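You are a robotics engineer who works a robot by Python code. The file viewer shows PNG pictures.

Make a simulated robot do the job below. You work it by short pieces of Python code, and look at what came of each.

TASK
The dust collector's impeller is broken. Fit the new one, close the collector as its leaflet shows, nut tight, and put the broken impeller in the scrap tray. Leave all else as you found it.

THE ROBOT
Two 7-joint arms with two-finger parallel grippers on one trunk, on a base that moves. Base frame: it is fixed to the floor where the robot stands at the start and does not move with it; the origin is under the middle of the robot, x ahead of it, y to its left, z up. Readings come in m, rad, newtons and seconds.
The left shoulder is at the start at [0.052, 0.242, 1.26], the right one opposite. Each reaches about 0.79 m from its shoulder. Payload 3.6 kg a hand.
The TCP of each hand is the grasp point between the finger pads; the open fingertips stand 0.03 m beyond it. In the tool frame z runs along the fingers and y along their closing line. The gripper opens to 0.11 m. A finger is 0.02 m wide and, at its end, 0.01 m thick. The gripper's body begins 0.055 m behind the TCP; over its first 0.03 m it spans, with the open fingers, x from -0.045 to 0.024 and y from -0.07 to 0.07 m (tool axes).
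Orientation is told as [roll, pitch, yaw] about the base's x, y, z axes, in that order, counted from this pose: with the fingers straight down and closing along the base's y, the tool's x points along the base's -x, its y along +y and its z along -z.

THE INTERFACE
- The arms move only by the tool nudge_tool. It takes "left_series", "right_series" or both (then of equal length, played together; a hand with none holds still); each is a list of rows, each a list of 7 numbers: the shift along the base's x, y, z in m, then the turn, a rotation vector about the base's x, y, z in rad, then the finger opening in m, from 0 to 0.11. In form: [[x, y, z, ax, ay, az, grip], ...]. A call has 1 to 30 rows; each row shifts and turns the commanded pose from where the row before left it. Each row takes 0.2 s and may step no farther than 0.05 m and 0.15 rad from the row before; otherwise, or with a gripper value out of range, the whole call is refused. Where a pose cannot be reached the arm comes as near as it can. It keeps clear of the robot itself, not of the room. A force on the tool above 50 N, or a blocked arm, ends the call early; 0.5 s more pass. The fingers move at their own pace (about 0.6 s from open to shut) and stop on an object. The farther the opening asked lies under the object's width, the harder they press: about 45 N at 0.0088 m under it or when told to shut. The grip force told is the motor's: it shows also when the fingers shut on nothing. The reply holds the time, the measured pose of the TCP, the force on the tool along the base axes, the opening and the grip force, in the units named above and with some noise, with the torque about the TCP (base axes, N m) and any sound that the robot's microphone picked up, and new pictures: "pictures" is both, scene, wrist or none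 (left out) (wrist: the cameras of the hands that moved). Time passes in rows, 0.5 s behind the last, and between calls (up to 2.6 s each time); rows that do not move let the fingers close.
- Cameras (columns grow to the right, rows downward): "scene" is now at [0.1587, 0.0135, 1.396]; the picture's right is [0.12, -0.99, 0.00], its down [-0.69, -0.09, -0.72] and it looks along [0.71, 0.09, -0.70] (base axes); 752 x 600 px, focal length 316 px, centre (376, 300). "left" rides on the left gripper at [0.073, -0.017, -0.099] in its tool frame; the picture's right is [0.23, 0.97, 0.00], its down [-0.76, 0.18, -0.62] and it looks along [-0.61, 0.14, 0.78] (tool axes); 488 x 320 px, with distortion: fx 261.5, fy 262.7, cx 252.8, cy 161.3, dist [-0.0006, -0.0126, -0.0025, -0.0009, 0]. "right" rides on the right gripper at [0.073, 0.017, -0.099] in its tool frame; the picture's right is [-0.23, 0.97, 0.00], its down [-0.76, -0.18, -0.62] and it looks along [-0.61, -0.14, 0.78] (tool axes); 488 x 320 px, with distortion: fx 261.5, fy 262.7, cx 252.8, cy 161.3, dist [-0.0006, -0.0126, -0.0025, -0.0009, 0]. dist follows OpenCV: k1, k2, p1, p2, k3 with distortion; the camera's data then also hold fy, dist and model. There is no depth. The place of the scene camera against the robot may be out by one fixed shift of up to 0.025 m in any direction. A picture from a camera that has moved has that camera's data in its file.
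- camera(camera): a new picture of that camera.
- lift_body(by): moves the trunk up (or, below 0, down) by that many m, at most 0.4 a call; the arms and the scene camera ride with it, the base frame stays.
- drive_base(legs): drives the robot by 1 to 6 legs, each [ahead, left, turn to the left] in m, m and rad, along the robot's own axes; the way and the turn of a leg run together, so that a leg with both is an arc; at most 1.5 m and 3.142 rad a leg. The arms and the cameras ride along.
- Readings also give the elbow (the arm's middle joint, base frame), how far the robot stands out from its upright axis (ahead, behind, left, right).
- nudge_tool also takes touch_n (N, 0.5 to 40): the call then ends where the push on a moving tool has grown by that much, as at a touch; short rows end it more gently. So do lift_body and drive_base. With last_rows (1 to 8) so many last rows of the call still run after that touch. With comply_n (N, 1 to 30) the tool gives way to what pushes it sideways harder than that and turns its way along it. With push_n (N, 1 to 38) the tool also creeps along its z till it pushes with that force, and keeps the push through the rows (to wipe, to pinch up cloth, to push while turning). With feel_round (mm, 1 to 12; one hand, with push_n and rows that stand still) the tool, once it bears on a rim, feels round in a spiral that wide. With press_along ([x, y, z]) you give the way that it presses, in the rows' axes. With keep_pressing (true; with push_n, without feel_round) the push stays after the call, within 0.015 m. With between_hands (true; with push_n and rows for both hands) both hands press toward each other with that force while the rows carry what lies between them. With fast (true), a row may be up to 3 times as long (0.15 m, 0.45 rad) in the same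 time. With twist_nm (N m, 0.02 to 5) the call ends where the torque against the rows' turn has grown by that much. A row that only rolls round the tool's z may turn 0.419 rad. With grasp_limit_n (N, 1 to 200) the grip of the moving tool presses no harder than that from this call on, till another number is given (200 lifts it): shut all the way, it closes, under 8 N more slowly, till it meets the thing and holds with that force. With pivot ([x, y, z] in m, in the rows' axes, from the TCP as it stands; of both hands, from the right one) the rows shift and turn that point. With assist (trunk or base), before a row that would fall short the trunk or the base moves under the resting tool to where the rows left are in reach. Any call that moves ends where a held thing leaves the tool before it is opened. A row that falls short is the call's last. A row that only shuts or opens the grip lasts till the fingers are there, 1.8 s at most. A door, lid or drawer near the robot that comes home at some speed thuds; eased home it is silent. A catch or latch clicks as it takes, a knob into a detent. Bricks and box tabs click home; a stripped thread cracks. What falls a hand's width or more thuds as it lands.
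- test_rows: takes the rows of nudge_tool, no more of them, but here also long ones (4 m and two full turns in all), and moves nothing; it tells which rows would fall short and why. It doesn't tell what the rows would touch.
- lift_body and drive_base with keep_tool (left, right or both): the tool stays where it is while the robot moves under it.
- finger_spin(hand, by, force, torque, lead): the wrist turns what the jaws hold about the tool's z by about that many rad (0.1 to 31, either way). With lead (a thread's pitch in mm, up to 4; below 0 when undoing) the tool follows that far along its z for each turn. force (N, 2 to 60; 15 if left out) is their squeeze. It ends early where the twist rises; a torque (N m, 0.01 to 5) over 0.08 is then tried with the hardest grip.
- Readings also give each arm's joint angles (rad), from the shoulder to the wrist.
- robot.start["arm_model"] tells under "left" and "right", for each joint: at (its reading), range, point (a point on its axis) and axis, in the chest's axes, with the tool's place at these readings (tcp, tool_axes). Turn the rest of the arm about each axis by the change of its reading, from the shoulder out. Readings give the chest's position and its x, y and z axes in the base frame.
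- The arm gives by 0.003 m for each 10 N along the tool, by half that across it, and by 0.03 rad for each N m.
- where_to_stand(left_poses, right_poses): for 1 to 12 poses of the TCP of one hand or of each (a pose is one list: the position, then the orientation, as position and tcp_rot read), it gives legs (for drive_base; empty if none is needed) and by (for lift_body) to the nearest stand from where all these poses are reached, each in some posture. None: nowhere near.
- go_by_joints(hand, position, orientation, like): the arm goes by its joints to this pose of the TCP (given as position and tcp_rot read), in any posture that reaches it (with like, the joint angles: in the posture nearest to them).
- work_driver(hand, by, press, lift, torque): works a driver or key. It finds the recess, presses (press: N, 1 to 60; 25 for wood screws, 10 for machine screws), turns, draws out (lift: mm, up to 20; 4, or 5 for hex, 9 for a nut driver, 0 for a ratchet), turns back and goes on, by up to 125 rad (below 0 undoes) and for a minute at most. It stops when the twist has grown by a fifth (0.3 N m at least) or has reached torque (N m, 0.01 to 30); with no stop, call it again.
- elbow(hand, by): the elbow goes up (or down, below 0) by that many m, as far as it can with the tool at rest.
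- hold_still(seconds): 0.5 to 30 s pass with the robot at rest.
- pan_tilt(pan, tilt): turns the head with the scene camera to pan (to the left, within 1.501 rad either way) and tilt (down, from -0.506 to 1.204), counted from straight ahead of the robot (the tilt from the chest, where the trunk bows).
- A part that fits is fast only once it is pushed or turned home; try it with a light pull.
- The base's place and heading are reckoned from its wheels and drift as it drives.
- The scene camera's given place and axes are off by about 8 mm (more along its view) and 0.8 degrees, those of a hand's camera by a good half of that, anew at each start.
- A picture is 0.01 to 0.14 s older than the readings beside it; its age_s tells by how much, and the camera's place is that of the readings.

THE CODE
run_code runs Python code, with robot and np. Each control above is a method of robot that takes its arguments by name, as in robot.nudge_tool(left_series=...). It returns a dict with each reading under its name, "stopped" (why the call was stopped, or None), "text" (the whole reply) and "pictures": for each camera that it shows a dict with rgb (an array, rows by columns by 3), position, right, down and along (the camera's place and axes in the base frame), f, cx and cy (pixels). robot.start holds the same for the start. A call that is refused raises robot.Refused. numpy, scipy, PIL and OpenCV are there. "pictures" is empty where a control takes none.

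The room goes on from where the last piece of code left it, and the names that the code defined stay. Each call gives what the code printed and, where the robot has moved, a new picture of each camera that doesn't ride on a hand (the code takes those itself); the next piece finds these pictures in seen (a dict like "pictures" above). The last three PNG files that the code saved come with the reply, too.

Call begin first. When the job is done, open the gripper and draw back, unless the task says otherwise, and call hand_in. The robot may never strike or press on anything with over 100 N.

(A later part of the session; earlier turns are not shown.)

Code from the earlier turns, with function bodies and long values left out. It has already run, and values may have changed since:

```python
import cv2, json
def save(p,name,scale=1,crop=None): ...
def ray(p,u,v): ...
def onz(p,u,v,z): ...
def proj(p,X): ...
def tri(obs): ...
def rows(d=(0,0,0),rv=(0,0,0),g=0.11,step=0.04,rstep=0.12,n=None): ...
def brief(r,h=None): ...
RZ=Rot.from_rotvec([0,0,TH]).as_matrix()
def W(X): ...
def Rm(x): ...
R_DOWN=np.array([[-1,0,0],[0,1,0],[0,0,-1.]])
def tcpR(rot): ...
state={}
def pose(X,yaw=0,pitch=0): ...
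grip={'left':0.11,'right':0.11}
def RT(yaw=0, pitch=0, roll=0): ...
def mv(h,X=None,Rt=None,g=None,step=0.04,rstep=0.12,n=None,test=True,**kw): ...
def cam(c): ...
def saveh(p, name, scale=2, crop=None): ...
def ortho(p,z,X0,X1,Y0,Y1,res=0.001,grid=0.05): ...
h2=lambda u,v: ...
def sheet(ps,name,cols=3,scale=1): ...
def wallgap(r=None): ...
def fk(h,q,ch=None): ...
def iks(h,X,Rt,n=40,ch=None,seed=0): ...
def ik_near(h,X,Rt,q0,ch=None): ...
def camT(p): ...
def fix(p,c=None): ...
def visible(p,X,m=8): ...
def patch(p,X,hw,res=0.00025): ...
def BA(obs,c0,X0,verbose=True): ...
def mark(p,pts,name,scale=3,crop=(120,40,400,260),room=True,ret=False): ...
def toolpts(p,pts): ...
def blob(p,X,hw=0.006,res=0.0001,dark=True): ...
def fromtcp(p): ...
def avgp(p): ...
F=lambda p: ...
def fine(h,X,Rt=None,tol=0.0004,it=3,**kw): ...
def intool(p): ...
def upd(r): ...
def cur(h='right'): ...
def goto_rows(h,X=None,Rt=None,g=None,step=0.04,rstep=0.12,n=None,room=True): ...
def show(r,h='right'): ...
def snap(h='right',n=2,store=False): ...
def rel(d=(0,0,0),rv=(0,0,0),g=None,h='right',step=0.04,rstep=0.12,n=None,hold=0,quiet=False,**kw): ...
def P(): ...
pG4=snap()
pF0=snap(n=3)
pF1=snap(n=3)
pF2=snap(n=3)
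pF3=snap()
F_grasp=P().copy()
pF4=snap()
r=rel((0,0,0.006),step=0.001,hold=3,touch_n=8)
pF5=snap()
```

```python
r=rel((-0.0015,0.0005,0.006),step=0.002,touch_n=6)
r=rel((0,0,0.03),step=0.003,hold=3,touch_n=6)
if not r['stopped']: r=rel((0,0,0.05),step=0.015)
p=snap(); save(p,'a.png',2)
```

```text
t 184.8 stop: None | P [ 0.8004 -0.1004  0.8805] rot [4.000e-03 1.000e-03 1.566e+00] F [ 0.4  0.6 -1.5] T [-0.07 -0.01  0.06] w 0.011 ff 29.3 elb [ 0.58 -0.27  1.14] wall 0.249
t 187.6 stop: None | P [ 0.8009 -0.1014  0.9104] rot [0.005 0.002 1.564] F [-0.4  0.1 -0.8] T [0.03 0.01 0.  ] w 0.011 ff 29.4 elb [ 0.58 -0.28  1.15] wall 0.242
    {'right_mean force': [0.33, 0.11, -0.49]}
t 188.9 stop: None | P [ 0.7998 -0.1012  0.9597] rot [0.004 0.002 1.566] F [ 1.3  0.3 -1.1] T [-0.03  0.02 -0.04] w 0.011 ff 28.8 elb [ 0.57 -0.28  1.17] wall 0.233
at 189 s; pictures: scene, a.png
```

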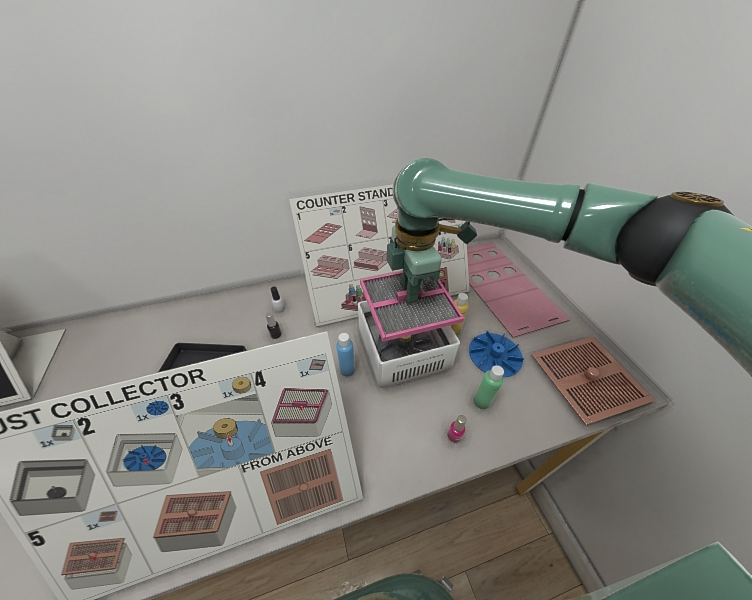

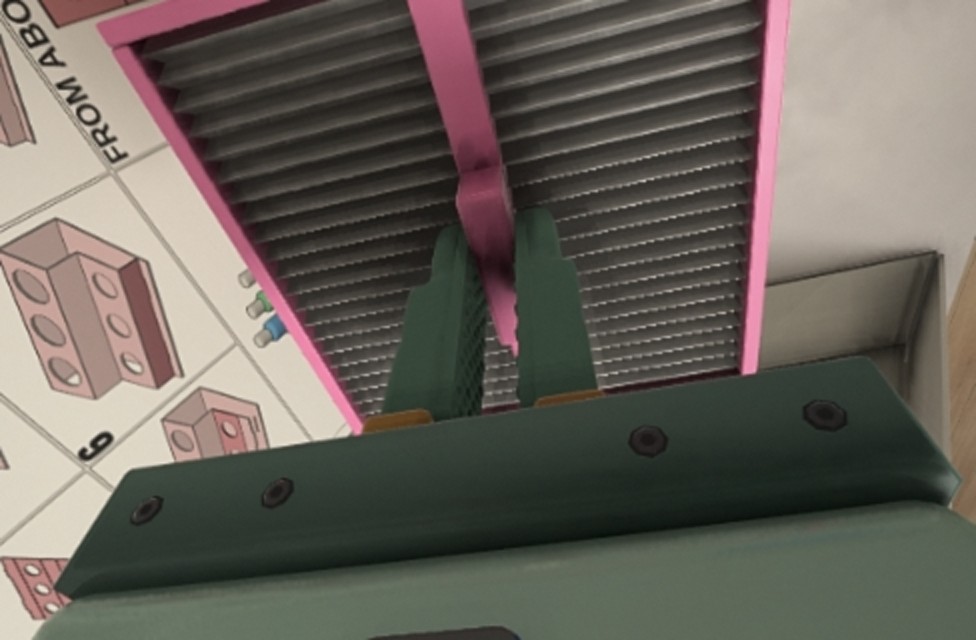

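```python
mv('right',(0.63,-0.07,0.96),step=0.025)
mv('right',(0.622,-0.024,0.94),RT(np.pi/2),step=0.012)
p=snap(); save(p,'a.png',2)
r=robot.pan_tilt(pan=-0.2,tilt=0.95); upd(r); save(r['pictures']['scene'],'b.png',2,(200,100,600,500))
```

```text
t 191.3 stop: None | P [ 0.6292 -0.0707  0.9611] rot [0.005 0.003 1.566] F [-1.  -0.8 -0.8] T [-0.01 -0.02  0.04] w 0.011 ff 28.9 elb [ 0.54 -0.34  1.18] wall 0.182
t 192.8 stop: None | P [ 0.6235 -0.0235  0.9412] rot [-0.006 -0.003  1.573] F [-0.1 -0.2 -1.2] T [-0.03  0.01 -0.04] w 0.011 ff 29.3 elb [ 0.56 -0.31  1.16] wall 0.220
at 194 s; pictures: scene, a.png, b.png
```

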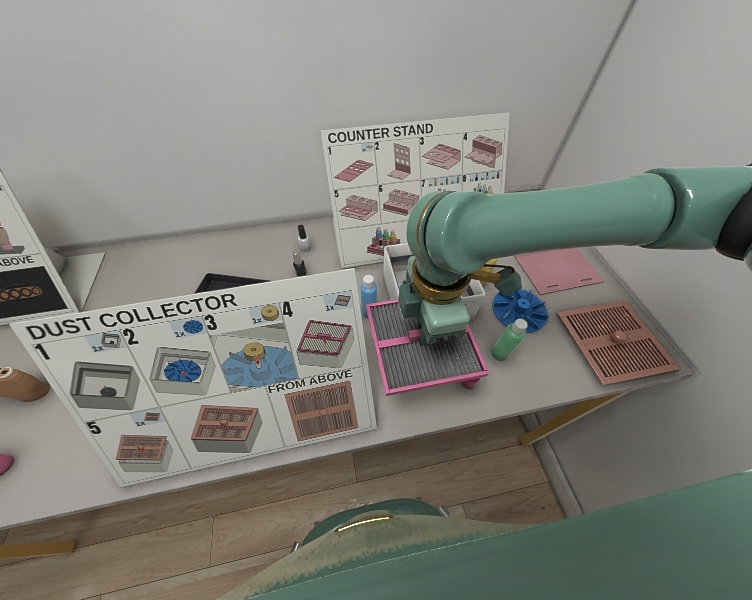

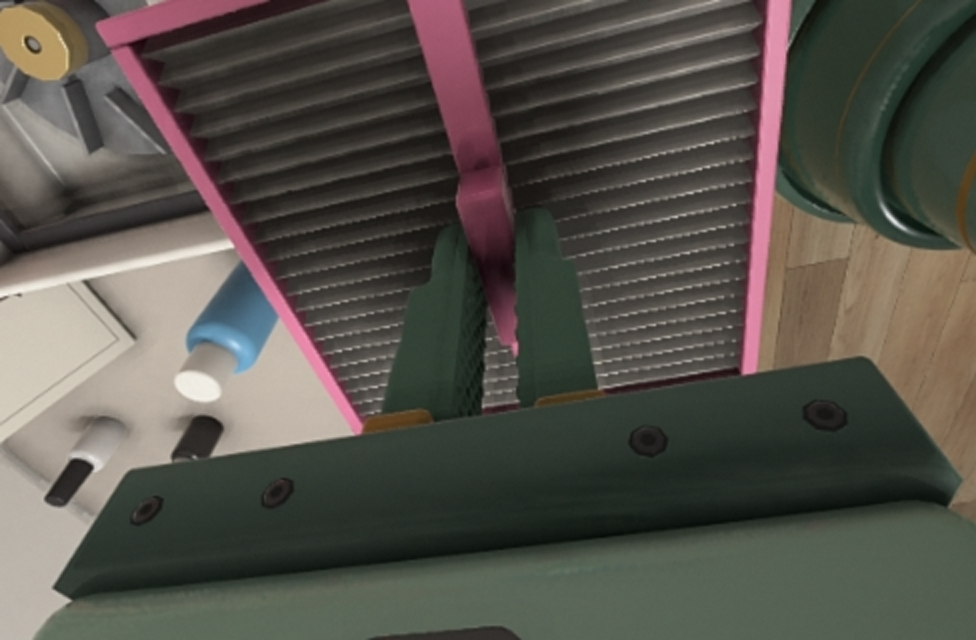

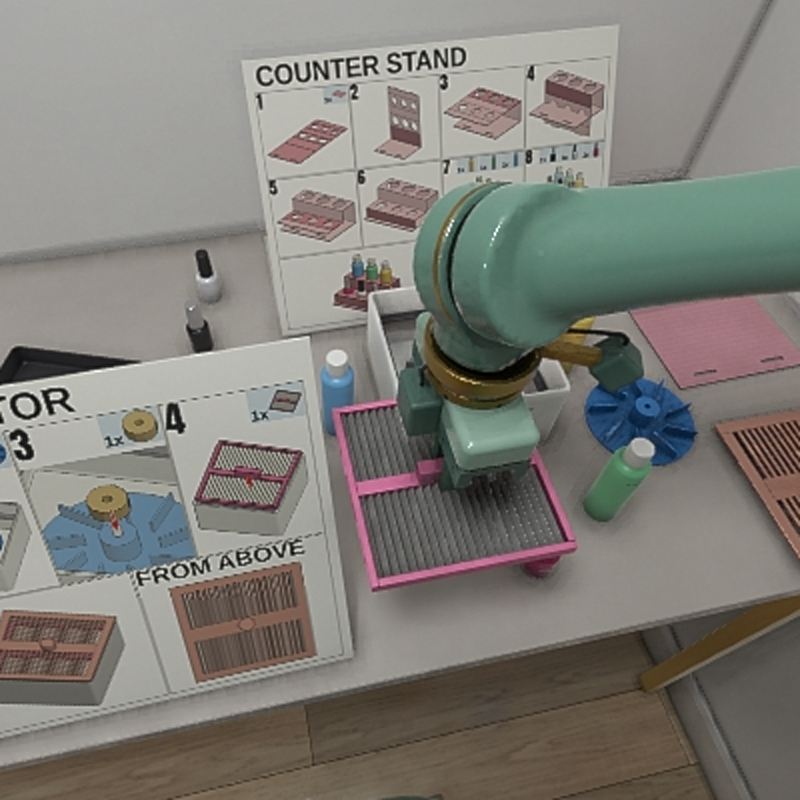

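```python
r=rel((0,0.002,-0.05),step=0.01,touch_n=2.5)
if not r['stopped']: r=rel((0,0,-0.045),step=0.004,touch_n=2)
S=cam('scene'); save(S,'b.png',4,(340,280,540,430))
```

```text
t 196.8 stop: None | P [ 0.6224 -0.0226  0.891 ] rot [-0.004 -0.002  1.573] F [-0.3 -0.1 -0.5] T [ 0.02 -0.03  0.02] w 0.011 ff 28.7 elb [ 0.55 -0.3   1.14] wall 0.225
t 199.7 stop: None | P [ 0.624  -0.0219  0.845 ] rot [-6.000e-03 -1.000e-03  1.573e+00] F [-0.  -0.9 -0.6] T [-0.02 -0.01 -0.01] w 0.011 ff 29.0 elb [ 0.54 -0.29  1.11] wall 0.232
at 200 s; pictures: scene, b.png
```

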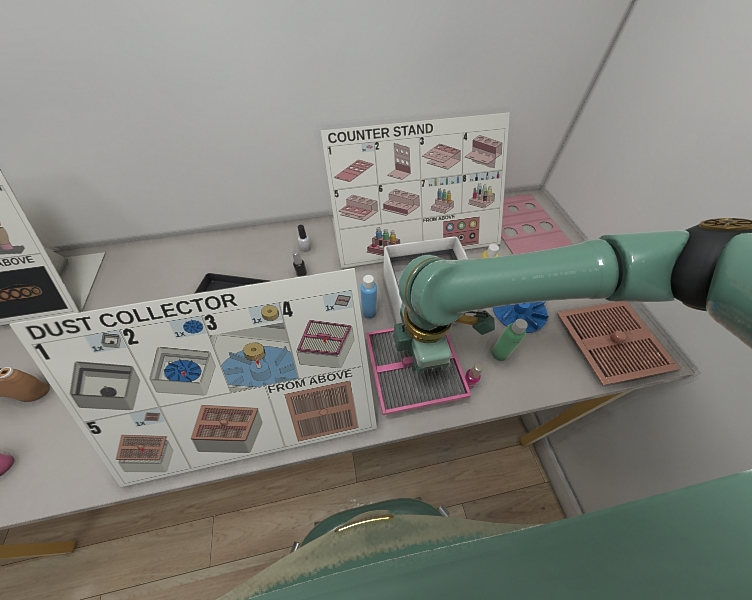

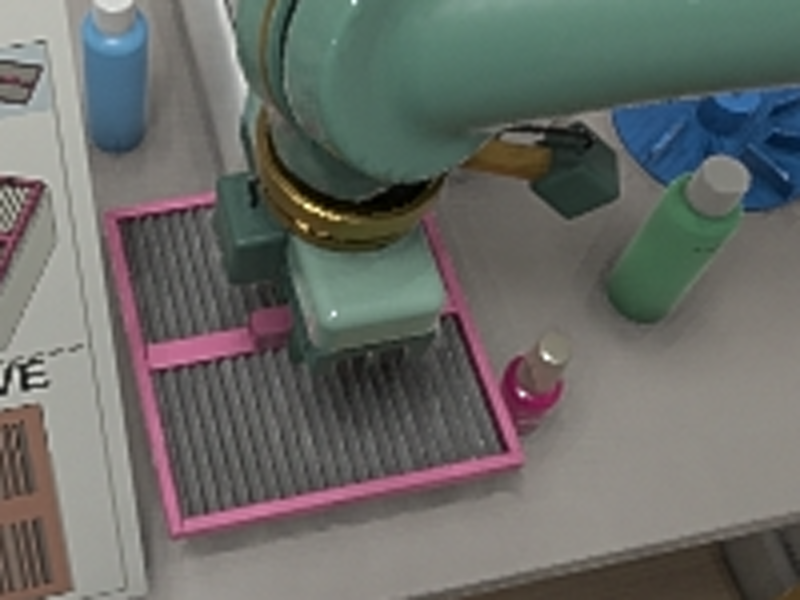

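```python
r=rel((0,0,-0.048),step=0.003,touch_n=2.5)
F_park=P().copy(); F_parkR=state['R'].copy()
S=cam('scene'); save(S,'b.png',4,(340,280,540,430))
assert r['stopped'] and F_park[2]<0.815
r=rel(g=0.03,n=1,hold=3)
rel((0,0,0.05),step=0.02)
pF6=snap()
rel((0,-0.04,0.08))
mv('right',(0.76,-0.101,0.95),RT(0),g=0.11,rstep=0.14); pN0=snap(n=3)
save(pN0,'a.png',2)
```

```text
t 203.4 stop: stopped in row 16 (right hand): the force on the tool changed by as much as was asked; the commanded pose now lies on the row's line, as far along as the tool got | P [ 0.623  -0.0212  0.8026] rot [-0.004 -0.002  1.573] F [ 0.8  0.5 -1.2] T [ 0.    0.01 -0.03] w 0.011 ff 29.2 elb [ 0.54 -0.28  1.09] wall 0.241
    {'stopped in row 16 (right hand)': "the force on the tool changed by as much as was asked; the commanded pose now lies on the row's line, as far along as the tool got"}
t 204.6 stop: None | P [ 0.6226 -0.0212  0.8028] rot [-0.004 -0.002  1.573] F [-0.   0.3  0.1] T [-0.01  0.01  0.02] w 0.0301 ff 0.0 elb [ 0.54 -0.28  1.08] wall 0.240
    {'right_mean force': [0.12, -0.09, -0.22]}
t 205.6 stop: None | P [ 0.6226 -0.0222  0.8528] rot [-0.004 -0.002  1.573] F [ 0.4 -0.5 -0.4] T [-0.01  0.01  0.  ] w 0.0301 ff 0.0 elb [ 0.55 -0.29  1.11] wall 0.230
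t 207.3 stop: None | P [ 0.6237 -0.0598  0.9326] rot [-0.004 -0.003  1.574] F [-0.6 -0.9  0.4] T [ 0.03 -0.01  0.04] w 0.0301 ff 0.0 elb [ 0.54 -0.33  1.16] wall 0.190
t 210.2 stop: None | P [ 0.7582 -0.1029  0.9501] rot [-0.004  0.005  0.002] F [ 0.1  0.1 -0.4] T [0.   0.   0.01] w 0.1099 ff 0.0 elb [ 0.57 -0.31  1.2 ] wall 0.208
at 211 s; pictures: scene, b.png, a.png
```

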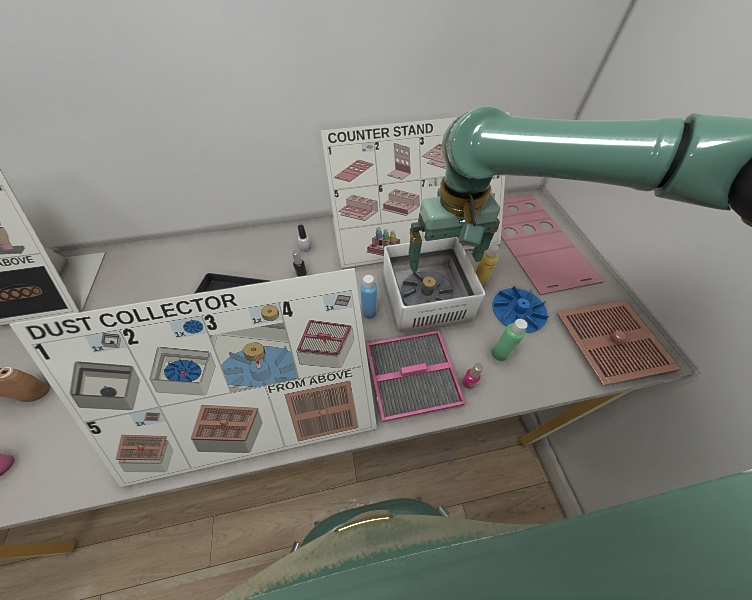

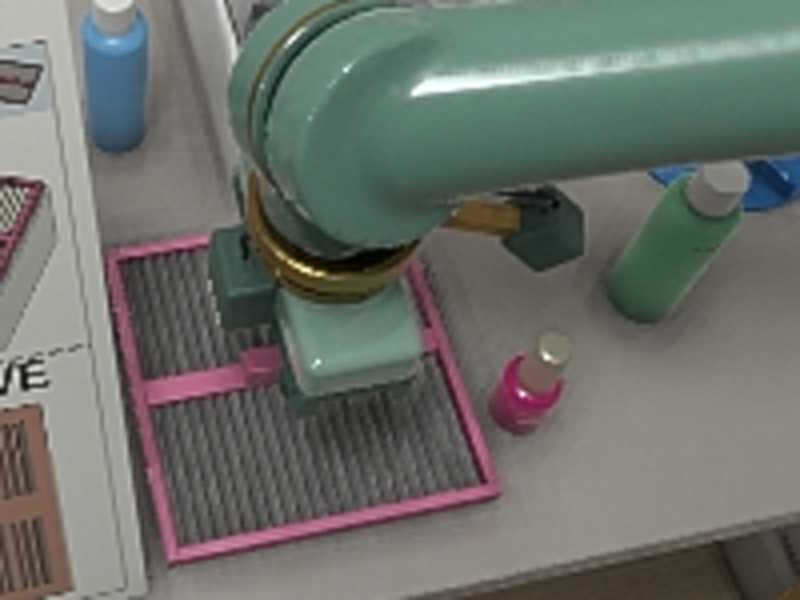

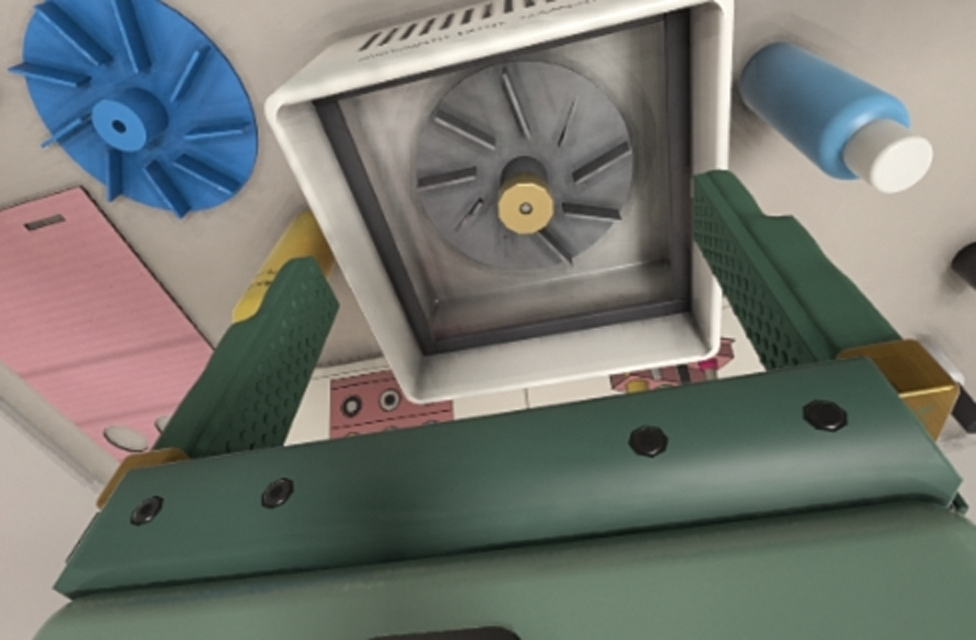

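```python
NV=[]
for yaw in (0,1.4,-1.4):
    mv('right',(0.80,-0.101,0.905),RT(yaw),g=0.07,rstep=0.14); NV.append(snap(n=3))
mv('right',(0.80,-0.101,0.905),RT(0),rstep=0.14)
sheet(NV+[pN0],'a.png',2,1.5)
save(np.hstack([ortho(p,0.812,0.775,0.825-1e-9,-0.126,-0.076-1e-9,0.00015,0.01) for p in NV+[pN0]]),'b.png')
```

```text
t 211.7 stop: None | P [ 0.801  -0.0999  0.903 ] rot [ 0.005  0.003 -0.004] F [ 0.3  0.1 -0.2] T [ 0.02  0.01 -0.01] w 0.0902 ff 0.0 elb [ 0.58 -0.28  1.17] wall 0.245
t 215.5 stop: None | P [ 0.8007 -0.1028  0.9061] rot [-3.000e-03 -1.000e-03  1.402e+00] F [-0.2 -0.3 -0.5] T [-0.02  0.01  0.02] w 0.0697 ff 0.1 elb [ 0.57 -0.28  1.15] wall 0.240
t 220.5 stop: None | P [ 0.7997 -0.0989  0.9044] rot [-0.    -0.003 -1.404] F [-0.3 -0.7 -0.2] T [ 0.02  0.03 -0.01] w 0.0697 ff 0.1 elb [ 0.58 -0.27  1.18] wall 0.242
t 223.6 stop: None | P [ 0.7993 -0.1023  0.9054] rot [0.    0.007 0.002] F [ 0.2 -1.2 -1.1] T [ 0.04  0.03 -0.05] w 0.0697 ff 0.0 elb [ 0.58 -0.27  1.16] wall 0.244
at 224 s; pictures: scene, a.png, b.png
```

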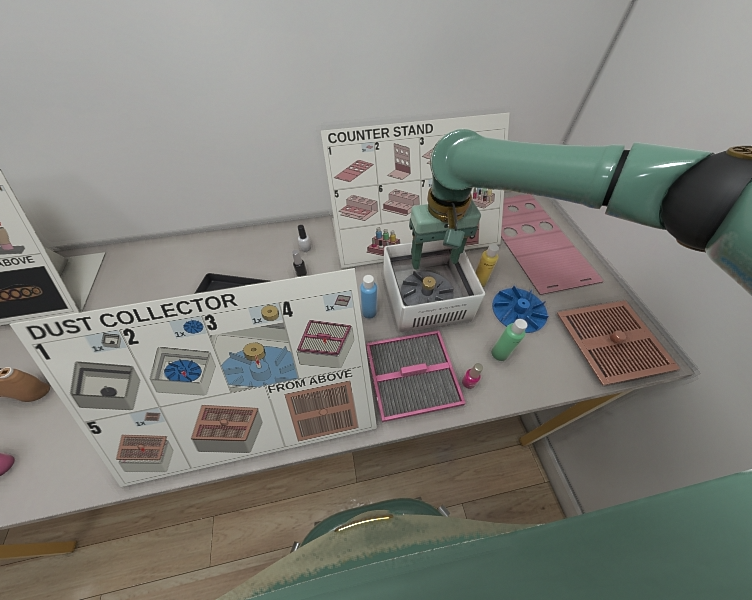

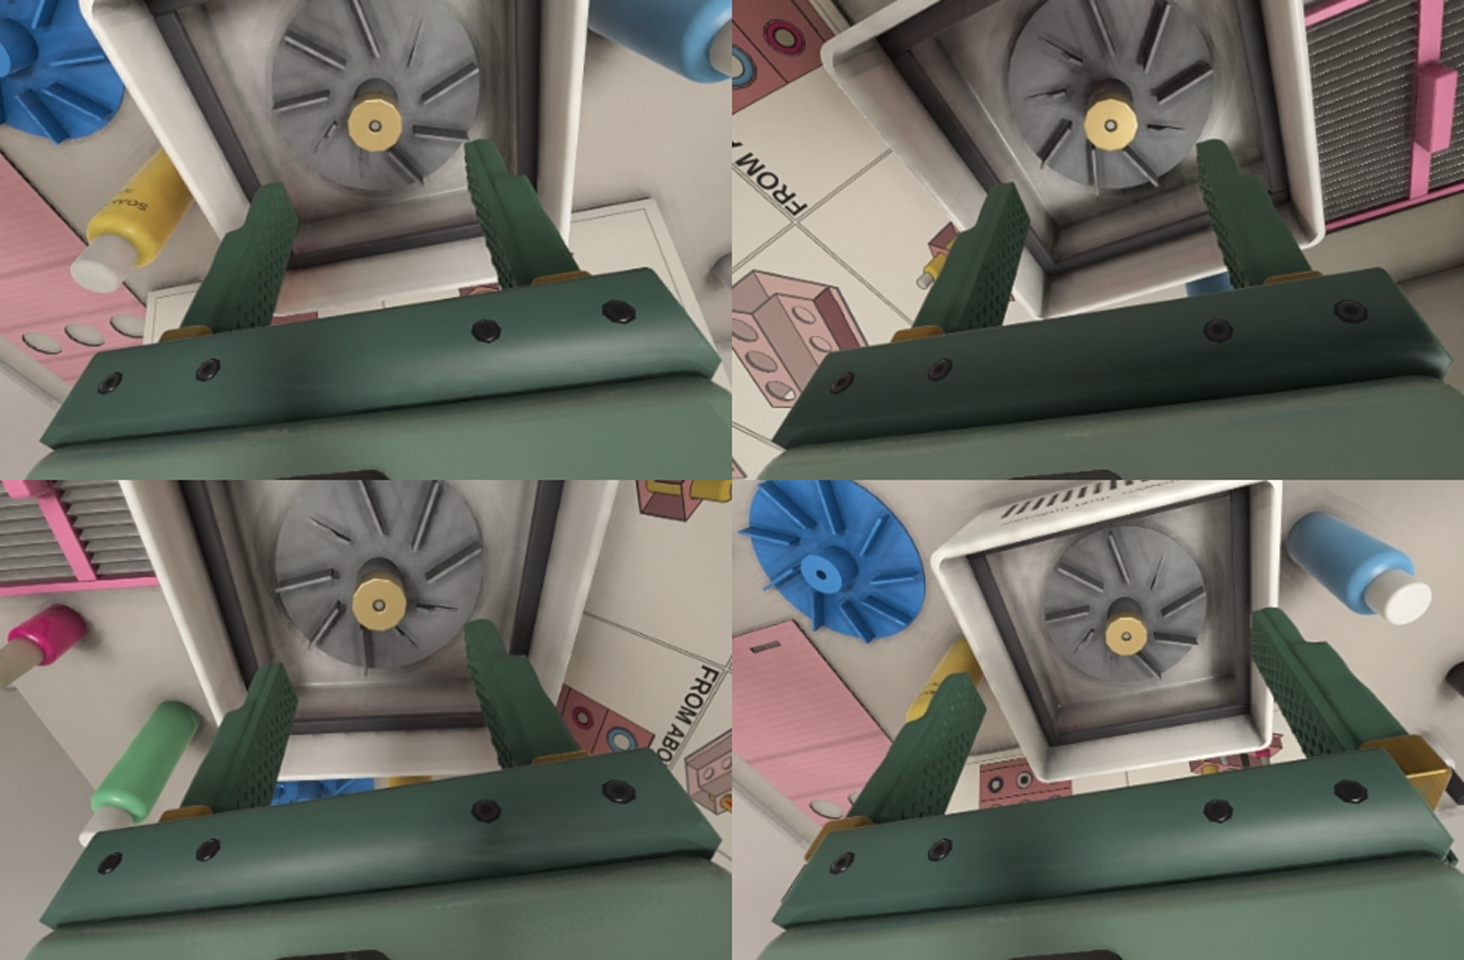

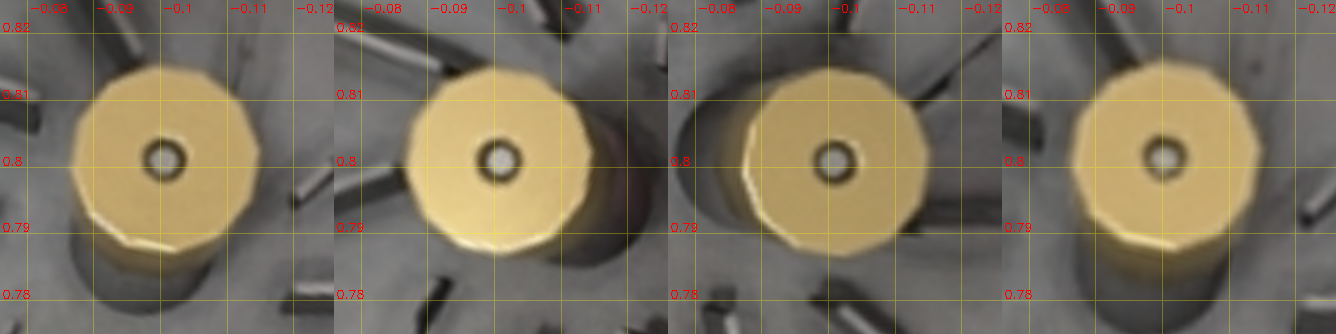

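```python
def nutc(p,X,hw=0.02,res=0.0001):
    # centre of the bore ring on the nut's top
    im=ortho(p,X[2],X[0]-0.006,X[0]+0.006-1e-9,X[1]-0.006,X[1]+0.006-1e-9,res,0).astype(float)
    y=im[...,0]-im[...,2]
    m=(y<(np.percentile(y,5)+np.percentile(y,70))/2).astype(np.uint8)
    n,lab,st,cen=cv2.connectedComponentsWithStats(m); k=1+np.argmax(st[1:,4]); j,i=cen[k]
    return np.array([X[0]+0.006-i*res,X[1]+0.006-j*res,X[2]]),2*np.sqrt(st[k,4]/np.pi)*res
ob=[]
for p in NV+[pN0]:
    X,d=nutc(p,(0.8008,-0.1007,0.812)); print(X.round(4),round(d,4)); ob.append((p,*proj(p,W(X))))
X,e=tri(ob); SH=Rm(X); print(SH,e)
mv('right',(SH[0],SH[1],0.852),RT(0),g=0.042,step=0.02)
p=snap(); X,d=nutc(intool(p),(0,0,SH[2]-P()[2])); print(X,d)
rel((X[0],X[1],0))
r=rel((0,0,0.834-P()[2]),step=0.003,touch_n=3)
p=snap(); X,d=nutc(intool(p),(0,0,SH[2]-P()[2])); print(X,d)
save(p,'a.png',4,(120,40,400,260))
```

```text
[ 0.8011 -0.1006  0.812 ] 0.0061
[ 0.8009 -0.1008  0.812 ] 0.0062
[ 0.8007 -0.101   0.812 ] 0.0061
[ 0.8014 -0.1004  0.812 ] 0.0061
[ 0.80086875 -0.1006508   0.81254729] [array([-0.1, -0. ]), array([0.1, 0.4]), array([ 0.3, -0.1]), array([-0.3, -0.1])]
t 224.7 stop: None | P [ 0.8026 -0.1     0.8517] rot [ 0.003 -0.005 -0.001] F [ 0.4 -0.3  0.2] T [ 0.02 -0.01 -0.04] w 0.0417 ff 0.1 elb [ 0.58 -0.26  1.14] wall 0.261
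[-0.00121476 -0.00100502 -0.03825832] 0.006166981855108649
t 225.6 stop: None | P [ 0.8005 -0.1004  0.852 ] rot [ 0.003 -0.006 -0.002] F [0.3 0.5 0.8] T [-0.02  0.02  0.02] w 0.0417 ff 0.0 elb [ 0.58 -0.27  1.13] wall 0.259
t 227.3 stop: None | P [ 0.7994 -0.1014  0.8337] rot [ 0.003 -0.003 -0.002] F [ 1.1 -0.4 -0.6] T [-0.02  0.01  0.03] w 0.0417 ff 0.0 elb [ 0.58 -0.26  1.12] wall 0.265
[ 1.75551357e-03  7.07660598e-05 -2.12449515e-02] 0.006088021283408969
at 228 s; pictures: scene, a.png
```

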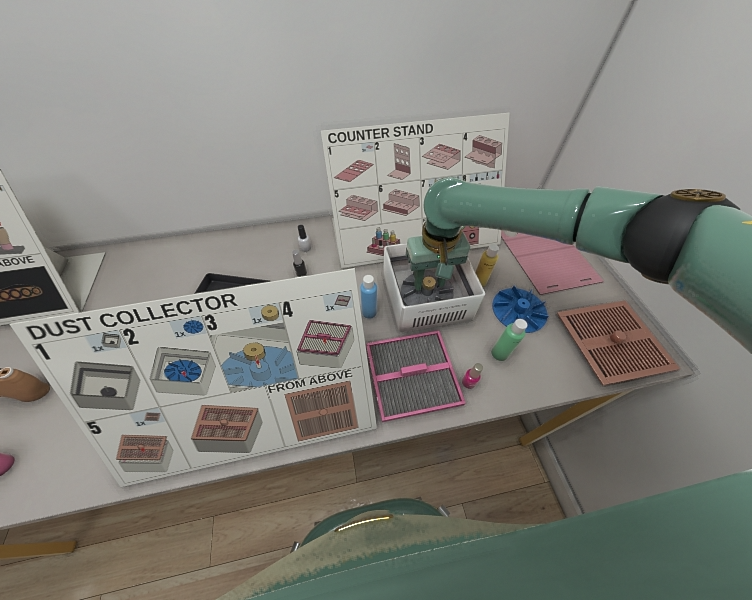

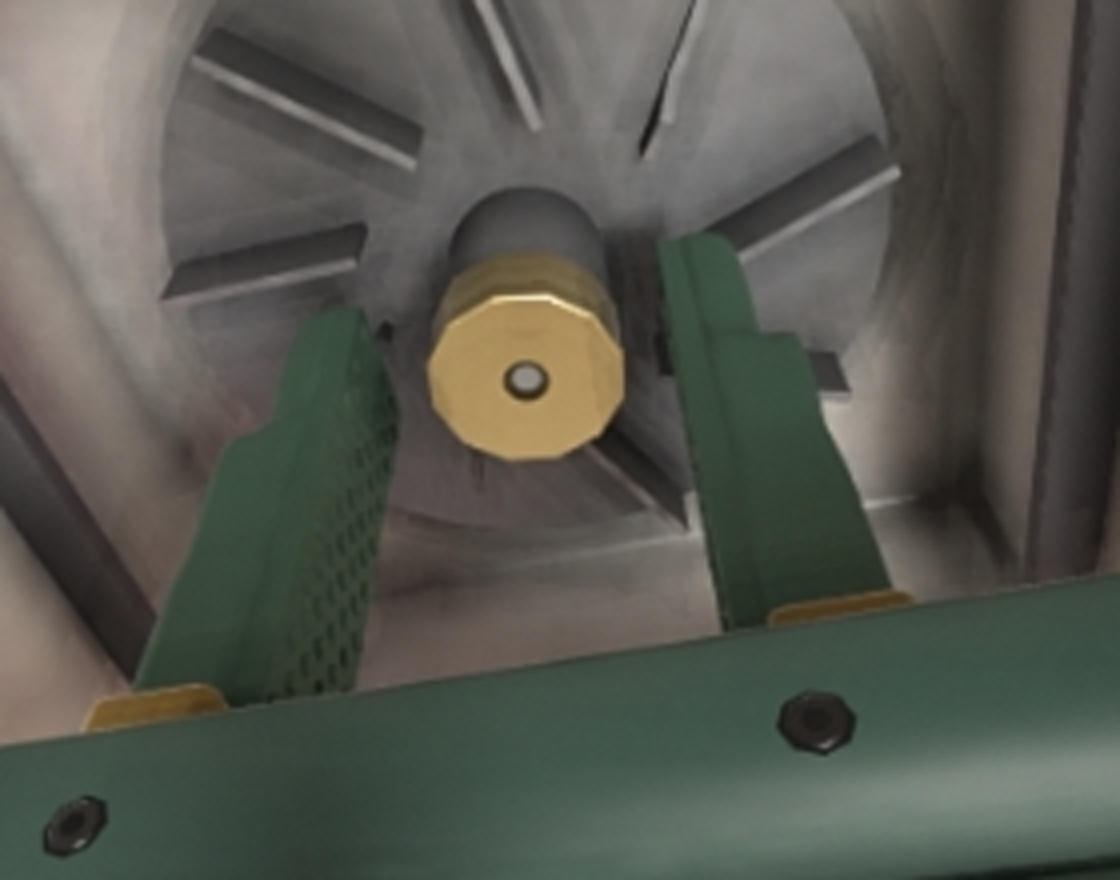

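```python
rel((0.0016,0,0))
def off(z=None,quiet=False):
    p=snap(); X,d=nutc(intool(p),(0,0,(SH[2] if z is None else z)-P()[2]))
    Xr=RZ.T@state['R']@R_DOWN.T@np.array([X[0],X[1],0])
    if not quiet: print('   in hand',(X*1000).round(2),'room',(Xr*1000).round(2),'d',round(d,4),'px',proj(intool(p),W(X)).round(1))
    return Xr,p
off()
rel(rv=(0,0,1.2),rstep=0.14); off()
rel(rv=(0,0,-2.4),rstep=0.14); off()
rel(rv=(0,0,1.2-0.733),rstep=0.14); e,p=off()
save(p,'a.png',4,(120,40,400,260))
```

```text
t 228.5 stop: None | P [ 0.8014 -0.1008  0.835 ] rot [ 0.005 -0.005 -0.002] F [-0.2 -0.6  0. ] T [ 0.    0.01 -0.02] w 0.0417 ff 0.0 elb [ 0.57 -0.25  1.13] wall 0.266
   in hand [  0.25  -0.12 -21.4 ] room [ 0.25 -0.12  0.  ] d 0.0062 px [250.2 132.4]
t 231.3 stop: None | P [ 0.8021 -0.101   0.8346] rot [ 1.0e-03 -5.0e-03  1.2e+00] F [-0.3 -0.   0.7] T [-0.   -0.02 -0.01] w 0.0417 ff 0.0 elb [ 0.57 -0.26  1.12] wall 0.266
   in hand [  0.43   0.49 -22.51] room [-0.3   0.58  0.  ] d 0.0061 px [251.3 131.4]
t 235.8 stop: None | P [ 0.8017 -0.1007  0.8339] rot [-0.003 -0.004 -1.207] F [ 0.3 -0.3  0.2] T [-0.02  0.02  0.01] w 0.0417 ff 0.0 elb [ 0.58 -0.25  1.13] wall 0.265
   in hand [  0.23  -1.77 -21.49] room [-1.57 -0.85  0.01] d 0.0061 px [247.4 132.9]
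t 237.4 stop: None | P [ 0.8017 -0.1007  0.834 ] rot [ 0.001 -0.009 -0.737] F [-0.4  0.5  0.1] T [0.01 0.01 0.01] w 0.0417 ff 0.1 elb [ 0.58 -0.25  1.13] wall 0.265
   in hand [ -0.08  -1.37 -21.73] room [-0.98 -0.96 -0.  ] d 0.0061 px [247.9 132. ]
at 238 s; pictures: scene, a.png
```

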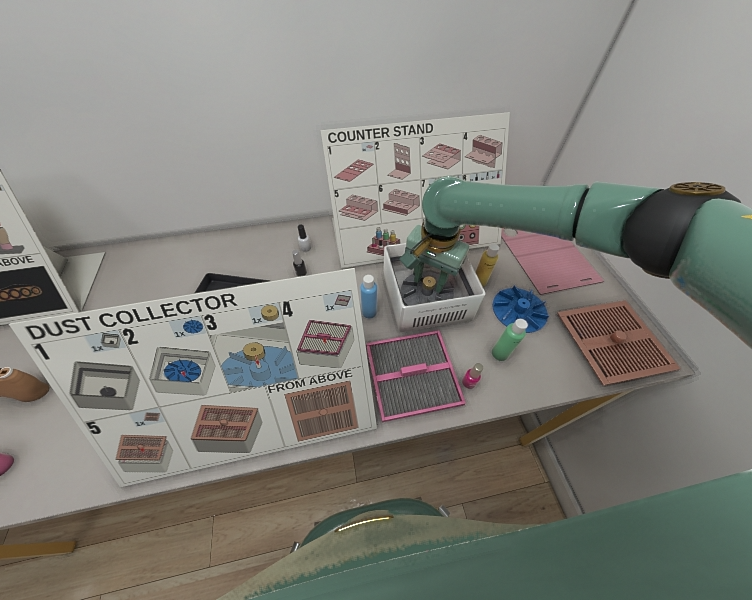

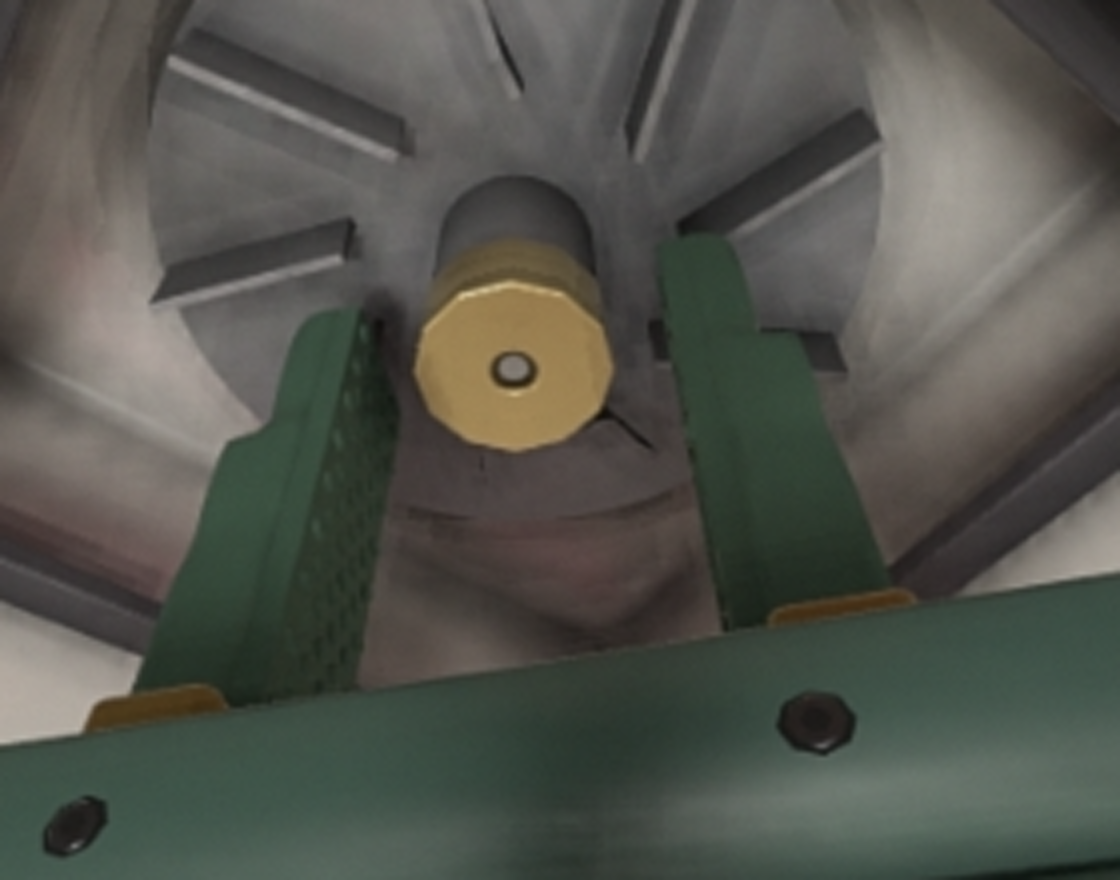

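```python
rel((-0.0011,-0.0002,0),rv=(0,0.005,0)); off()
rel(g=0.0,n=1,hold=4,grasp_limit_n=45); e,pa=off()
for i in range(4):
    r=rel(rv=(0,0,0.03),n=1,hold=1,twist_nm=0.3)
    if r['stopped']: break
e,pb=off()
save(np.hstack([pa['rgb'],pb['rgb']]),'a.png',1.5)
```

```text
t 238.3 stop: None | P [ 0.8006 -0.1006  0.8358] rot [ 0.    -0.001 -0.741] F [0.3 0.1 0.2] T [-0.02  0.03  0.03] w 0.0417 ff 0.1 elb [ 0.58 -0.26  1.13] wall 0.264
   in hand [  1.3    0.14 -23.16] room [ 1.05 -0.78  0.  ] d 0.0061 px [251.1 132.2]
t 240.2 stop: None | P [ 0.8007 -0.1009  0.8348] rot [-0.002 -0.001 -0.74 ] F [-0.3  2.1  1.1] T [-0.01  0.    0.03] w 0.0266 ff 45.1 elb [ 0.58 -0.25  1.13] wall 0.265
    {'right_mean force': [-0.75, 1.2, 0.92]}
   in hand [  0.73  -0.53 -22.26] room [ 0.18 -0.89  0.  ] d 0.006 px [249.7 132.4]
t 241.3 stop: None | P [ 0.8013 -0.1005  0.8356] rot [ 0.    -0.001 -0.71 ] F [-0.4  2.4  1.5] T [-0.01  0.02 -0.07] w 0.0266 ff 45.1 elb [ 0.58 -0.25  1.13] wall 0.265
t 241.8 stop: None | P [ 0.8009 -0.1001  0.8354] rot [-0.    -0.    -0.677] F [0.5 3.1 2.9] T [-0.02  0.05 -0.07] w 0.0266 ff 44.6 elb [ 0.58 -0.25  1.13] wall 0.266
t 242.2 stop: None | P [ 0.801  -0.1005  0.8355] rot [-0.001 -0.    -0.653] F [-1.   2.   1.4] T [-0.04 -0.01 -0.08] w 0.0266 ff 45.0 elb [ 0.58 -0.25  1.13] wall 0.265
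t 242.7 stop: None | P [ 0.8007 -0.1007  0.8352] rot [-0.003 -0.    -0.619] F [0.4 2.6 2.2] T [-0.04 -0.03 -0.04] w 0.0266 ff 44.8 elb [ 0.58 -0.25  1.13] wall 0.265
   in hand [  0.98  -0.6  -22.7 ] room [ 0.45 -1.05  0.  ] d 0.0061 px [249.7 132.4]
at 243 s; pictures: scene, a.png
```

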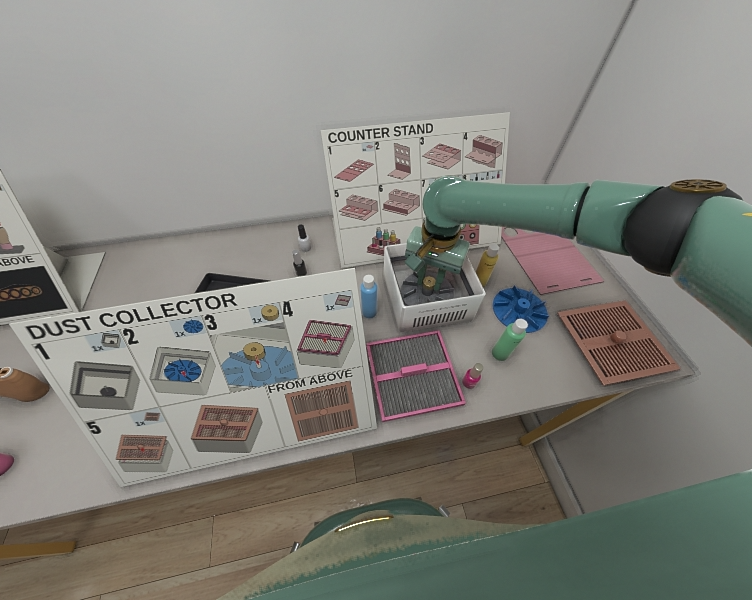

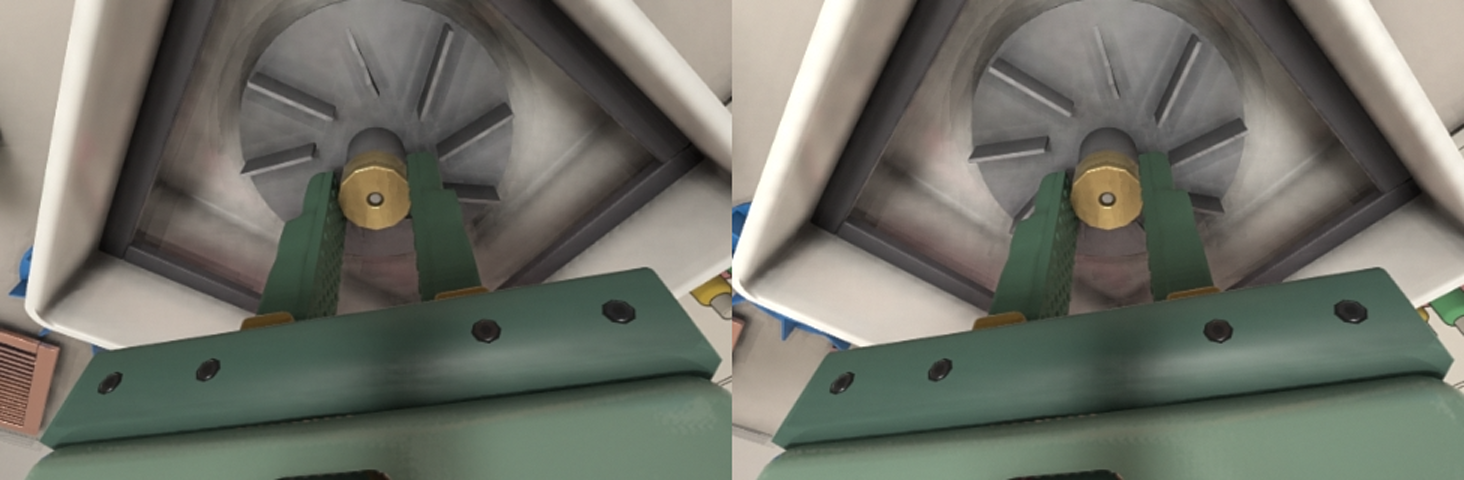

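```python
rel((0,0.001,0),hold=5)
for i in range(4):
    r=rel(rv=(0,0,0.65),rstep=0.14,hold=6,twist_nm=0.3)
    if r['stopped']: break
e,pb=off(); print(state['right_joint angles'], {k:v for k,v in state.items() if 'allow' in k})
save(np.hstack([pa['rgb'],pb['rgb']]),'a.png',1.5)
```

```text
t 244.5 stop: None | P [ 0.8007 -0.1008  0.8354] rot [-0.002 -0.    -0.618] F [-2.2  0.4  0.6] T [ 0.    0.01 -0.03] w 0.0266 ff 44.9 elb [ 0.58 -0.25  1.13] wall 0.265
    {'right_mean force': [-0.96, 0.13, 1.52]}
t 246.8 stop: None | P [ 0.8012 -0.101   0.8358] rot [-0.002 -0.002  0.036] F [ 2.6 -2.2  1.1] T [ 0.02 -0.01 -0.06] w 0.0266 ff 45.1 elb [ 0.58 -0.26  1.13] wall 0.265
    {'right_mean force': [2.72, -1.9, 2.29]}
t 249.1 stop: None | P [ 0.8007 -0.1005  0.8356] rot [-0.002 -0.001  0.687] F [ 2.5 -1.   2.9] T [ 0.01 -0.01 -0.02] w 0.0266 ff 45.1 elb [ 0.58 -0.26  1.13] wall 0.266
    {'right_mean force': [2.53, -0.24, 3.48]}
t 251.4 stop: None | P [ 0.8016 -0.1009  0.8365] rot [-0.004 -0.     1.34 ] F [-1.1 -2.3  4.4] T [ 0.04  0.01 -0.03] w 0.0266 ff 44.5 elb [ 0.57 -0.26  1.12] wall 0.265
    {'right_mean force': [-0.37, -3.21, 4.64]}
t 253.7 stop: None | P [ 0.8004 -0.1002  0.8354] rot [-1.000e-03 -1.000e-03  1.985e+00] F [-0.8 -3.   2.6] T [-0.02 -0.04 -0.01] w 0.0266 ff 45.0 elb [ 0.57 -0.26  1.12] wall 0.264
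    {'right_mean force': [-0.43, -3.17, 2.29]}
   in hand [  1.05  -0.64 -22.87] room [0.16 1.22 0.  ] d 0.0063 px [249.7 132.3]
[1.216, 0.496, -1.484, 1.157, 1.7, -1.534, -0.843] {"right joints allow a turn about the tool's z of": [3.84, -2.094]}
at 254 s; pictures: scene, a.png
```

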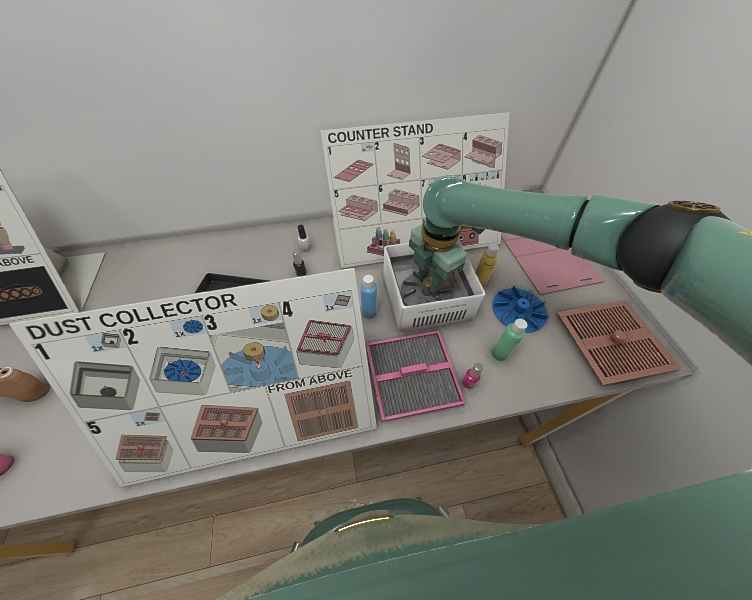

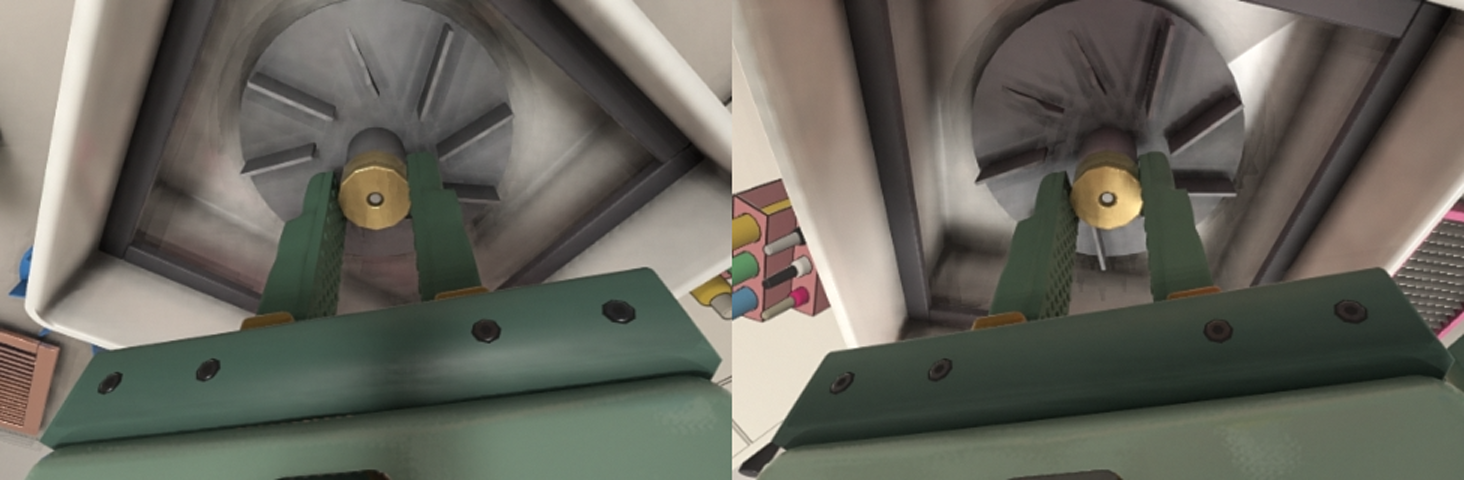

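```python
rel(g=0.036,n=1,hold=2)
rel((0,-0.0003,0),rv=(0,0,-np.pi/6*4),rstep=0.14); e,p0=off(); z0=P()[2]
r=robot.finger_spin(hand='right',by=-12.57,force=15,lead=-1.5); upd(r); show(r); grip['right']=r['right_grip_width']
```

```text
t 255.2 stop: None | P [ 0.8009 -0.0985  0.835 ] rot [-0.    -0.002  1.986] F [ 1.1  0.5 -0.1] T [-0.   -0.01  0.01] w 0.0357 ff 0.0 elb [ 0.57 -0.25  1.11] wall 0.265
    {'right_mean force': [-0.3, -0.96, 0.6]}
t 258.7 stop: None | P [ 0.8005 -0.1008  0.8346] rot [-0.005 -0.002 -0.114] F [ 0.5 -0.2 -0.3] T [-0.05  0.   -0.05] w 0.0357 ff 0.0 elb [ 0.58 -0.25  1.12] wall 0.266
   in hand [  1.39  -1.21 -21.98] room [ 1.25 -1.36  0.01] d 0.0062 px [248.8 133.9]
t 307.8 stop: None | P [ 0.8003 -0.1008  0.8382] rot [-3.000e-03 -4.000e-03  3.051e+00] F [ 0.  -0.4 -0.6] T [-0.02 -0.03  0.03] w 0.0417 ff 0.1 elb [ 0.55 -0.24  1.08] wall 0.264
    {'right_mean force': [-0.14, -0.15, 0.14], 'fingers rolled': -12.566, 'strokes': 5}
at 308 s; pictures: scene
```

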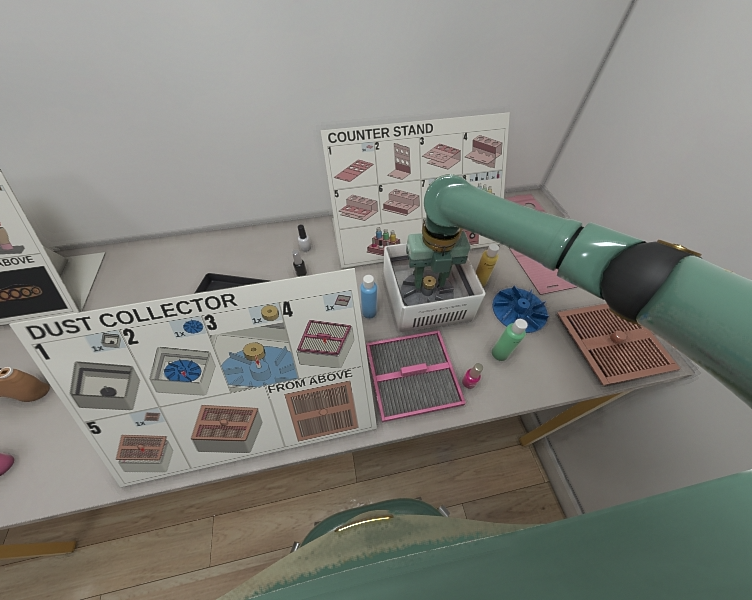

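```python
print(r['text'][-400:])
ps=[]
e,p=off(0.816); ps.append(p)
rel(rv=(0,0,-np.pi/2),rstep=0.14); e,p=off(0.816); ps.append(p)
rel(rv=(0,0,-np.pi/2),rstep=0.14); e,p=off(0.816); ps.append(p)
ob=[]
for p in ps:
    X,d=nutc(p,(0.8008,-0.1007,0.816)); ob.append((p,*proj(p,W(X))))
X,e=tri(ob); print(Rm(X),e)
save(np.hstack([q['rgb'][70:180,190:310] for q in (p0,p)]),'a.png',5)
```

```text
162, 1.559, -1.751, -1.895]
right_elbow: [0.5921, -0.1173, 1.0765]
trunk travel left (down, up): [-0.354, 0.409]
robot x, y, heading: [0.2237, 0.1603, 0.225]
stands out: [0.645, 0.298, 0.646, 0.433]
chest position: [0.2586, 0.1706, 1.2405]
chest axes: [[0.9692, 0.2231, -0.1038], [-0.2243, 0.9745, -0.0002], [0.1012, 0.0235, 0.9946]]
head pan, tilt: [-0.201, 0.951]
fingers rolled: -12.566
strokes: 5
   in hand [ -0.34  -0.78 -22.2 ] room [0.41 0.75 0.  ] d 0.0065 px [248.8 131. ]
t 311.1 stop: None | P [ 0.7992 -0.1003  0.838 ] rot [-1.000e-03 -5.000e-03  1.478e+00] F [-0.6 -0.8 -0.1] T [-0.03  0.03 -0.04] w 0.0417 ff 0.1 elb [ 0.55 -0.25  1.07] wall 0.263
   in hand [  0.87  -1.2  -22.3 ] room [1.28 0.75 0.01] d 0.0062 px [248.6 132.8]
t 314.4 stop: None | P [ 0.8012 -0.1007  0.8372] rot [-0.004 -0.003 -0.092] F [-0.3 -0.5 -0.5] T [-0.03 -0.02  0.01] w 0.0417 ff 0.0 elb [ 0.55 -0.25  1.07] wall 0.265
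   in hand [  0.82  -0.57 -21.93] room [ 0.76 -0.65  0.  ] d 0.0063 px [249.7 132.9]
[ 0.80118499 -0.10058219  0.81731011] [array([0.7, 0.2]), array([ 0.1, -0.5]), array([1.1, 0.3])]
at 315 s; pictures: scene, a.png
```

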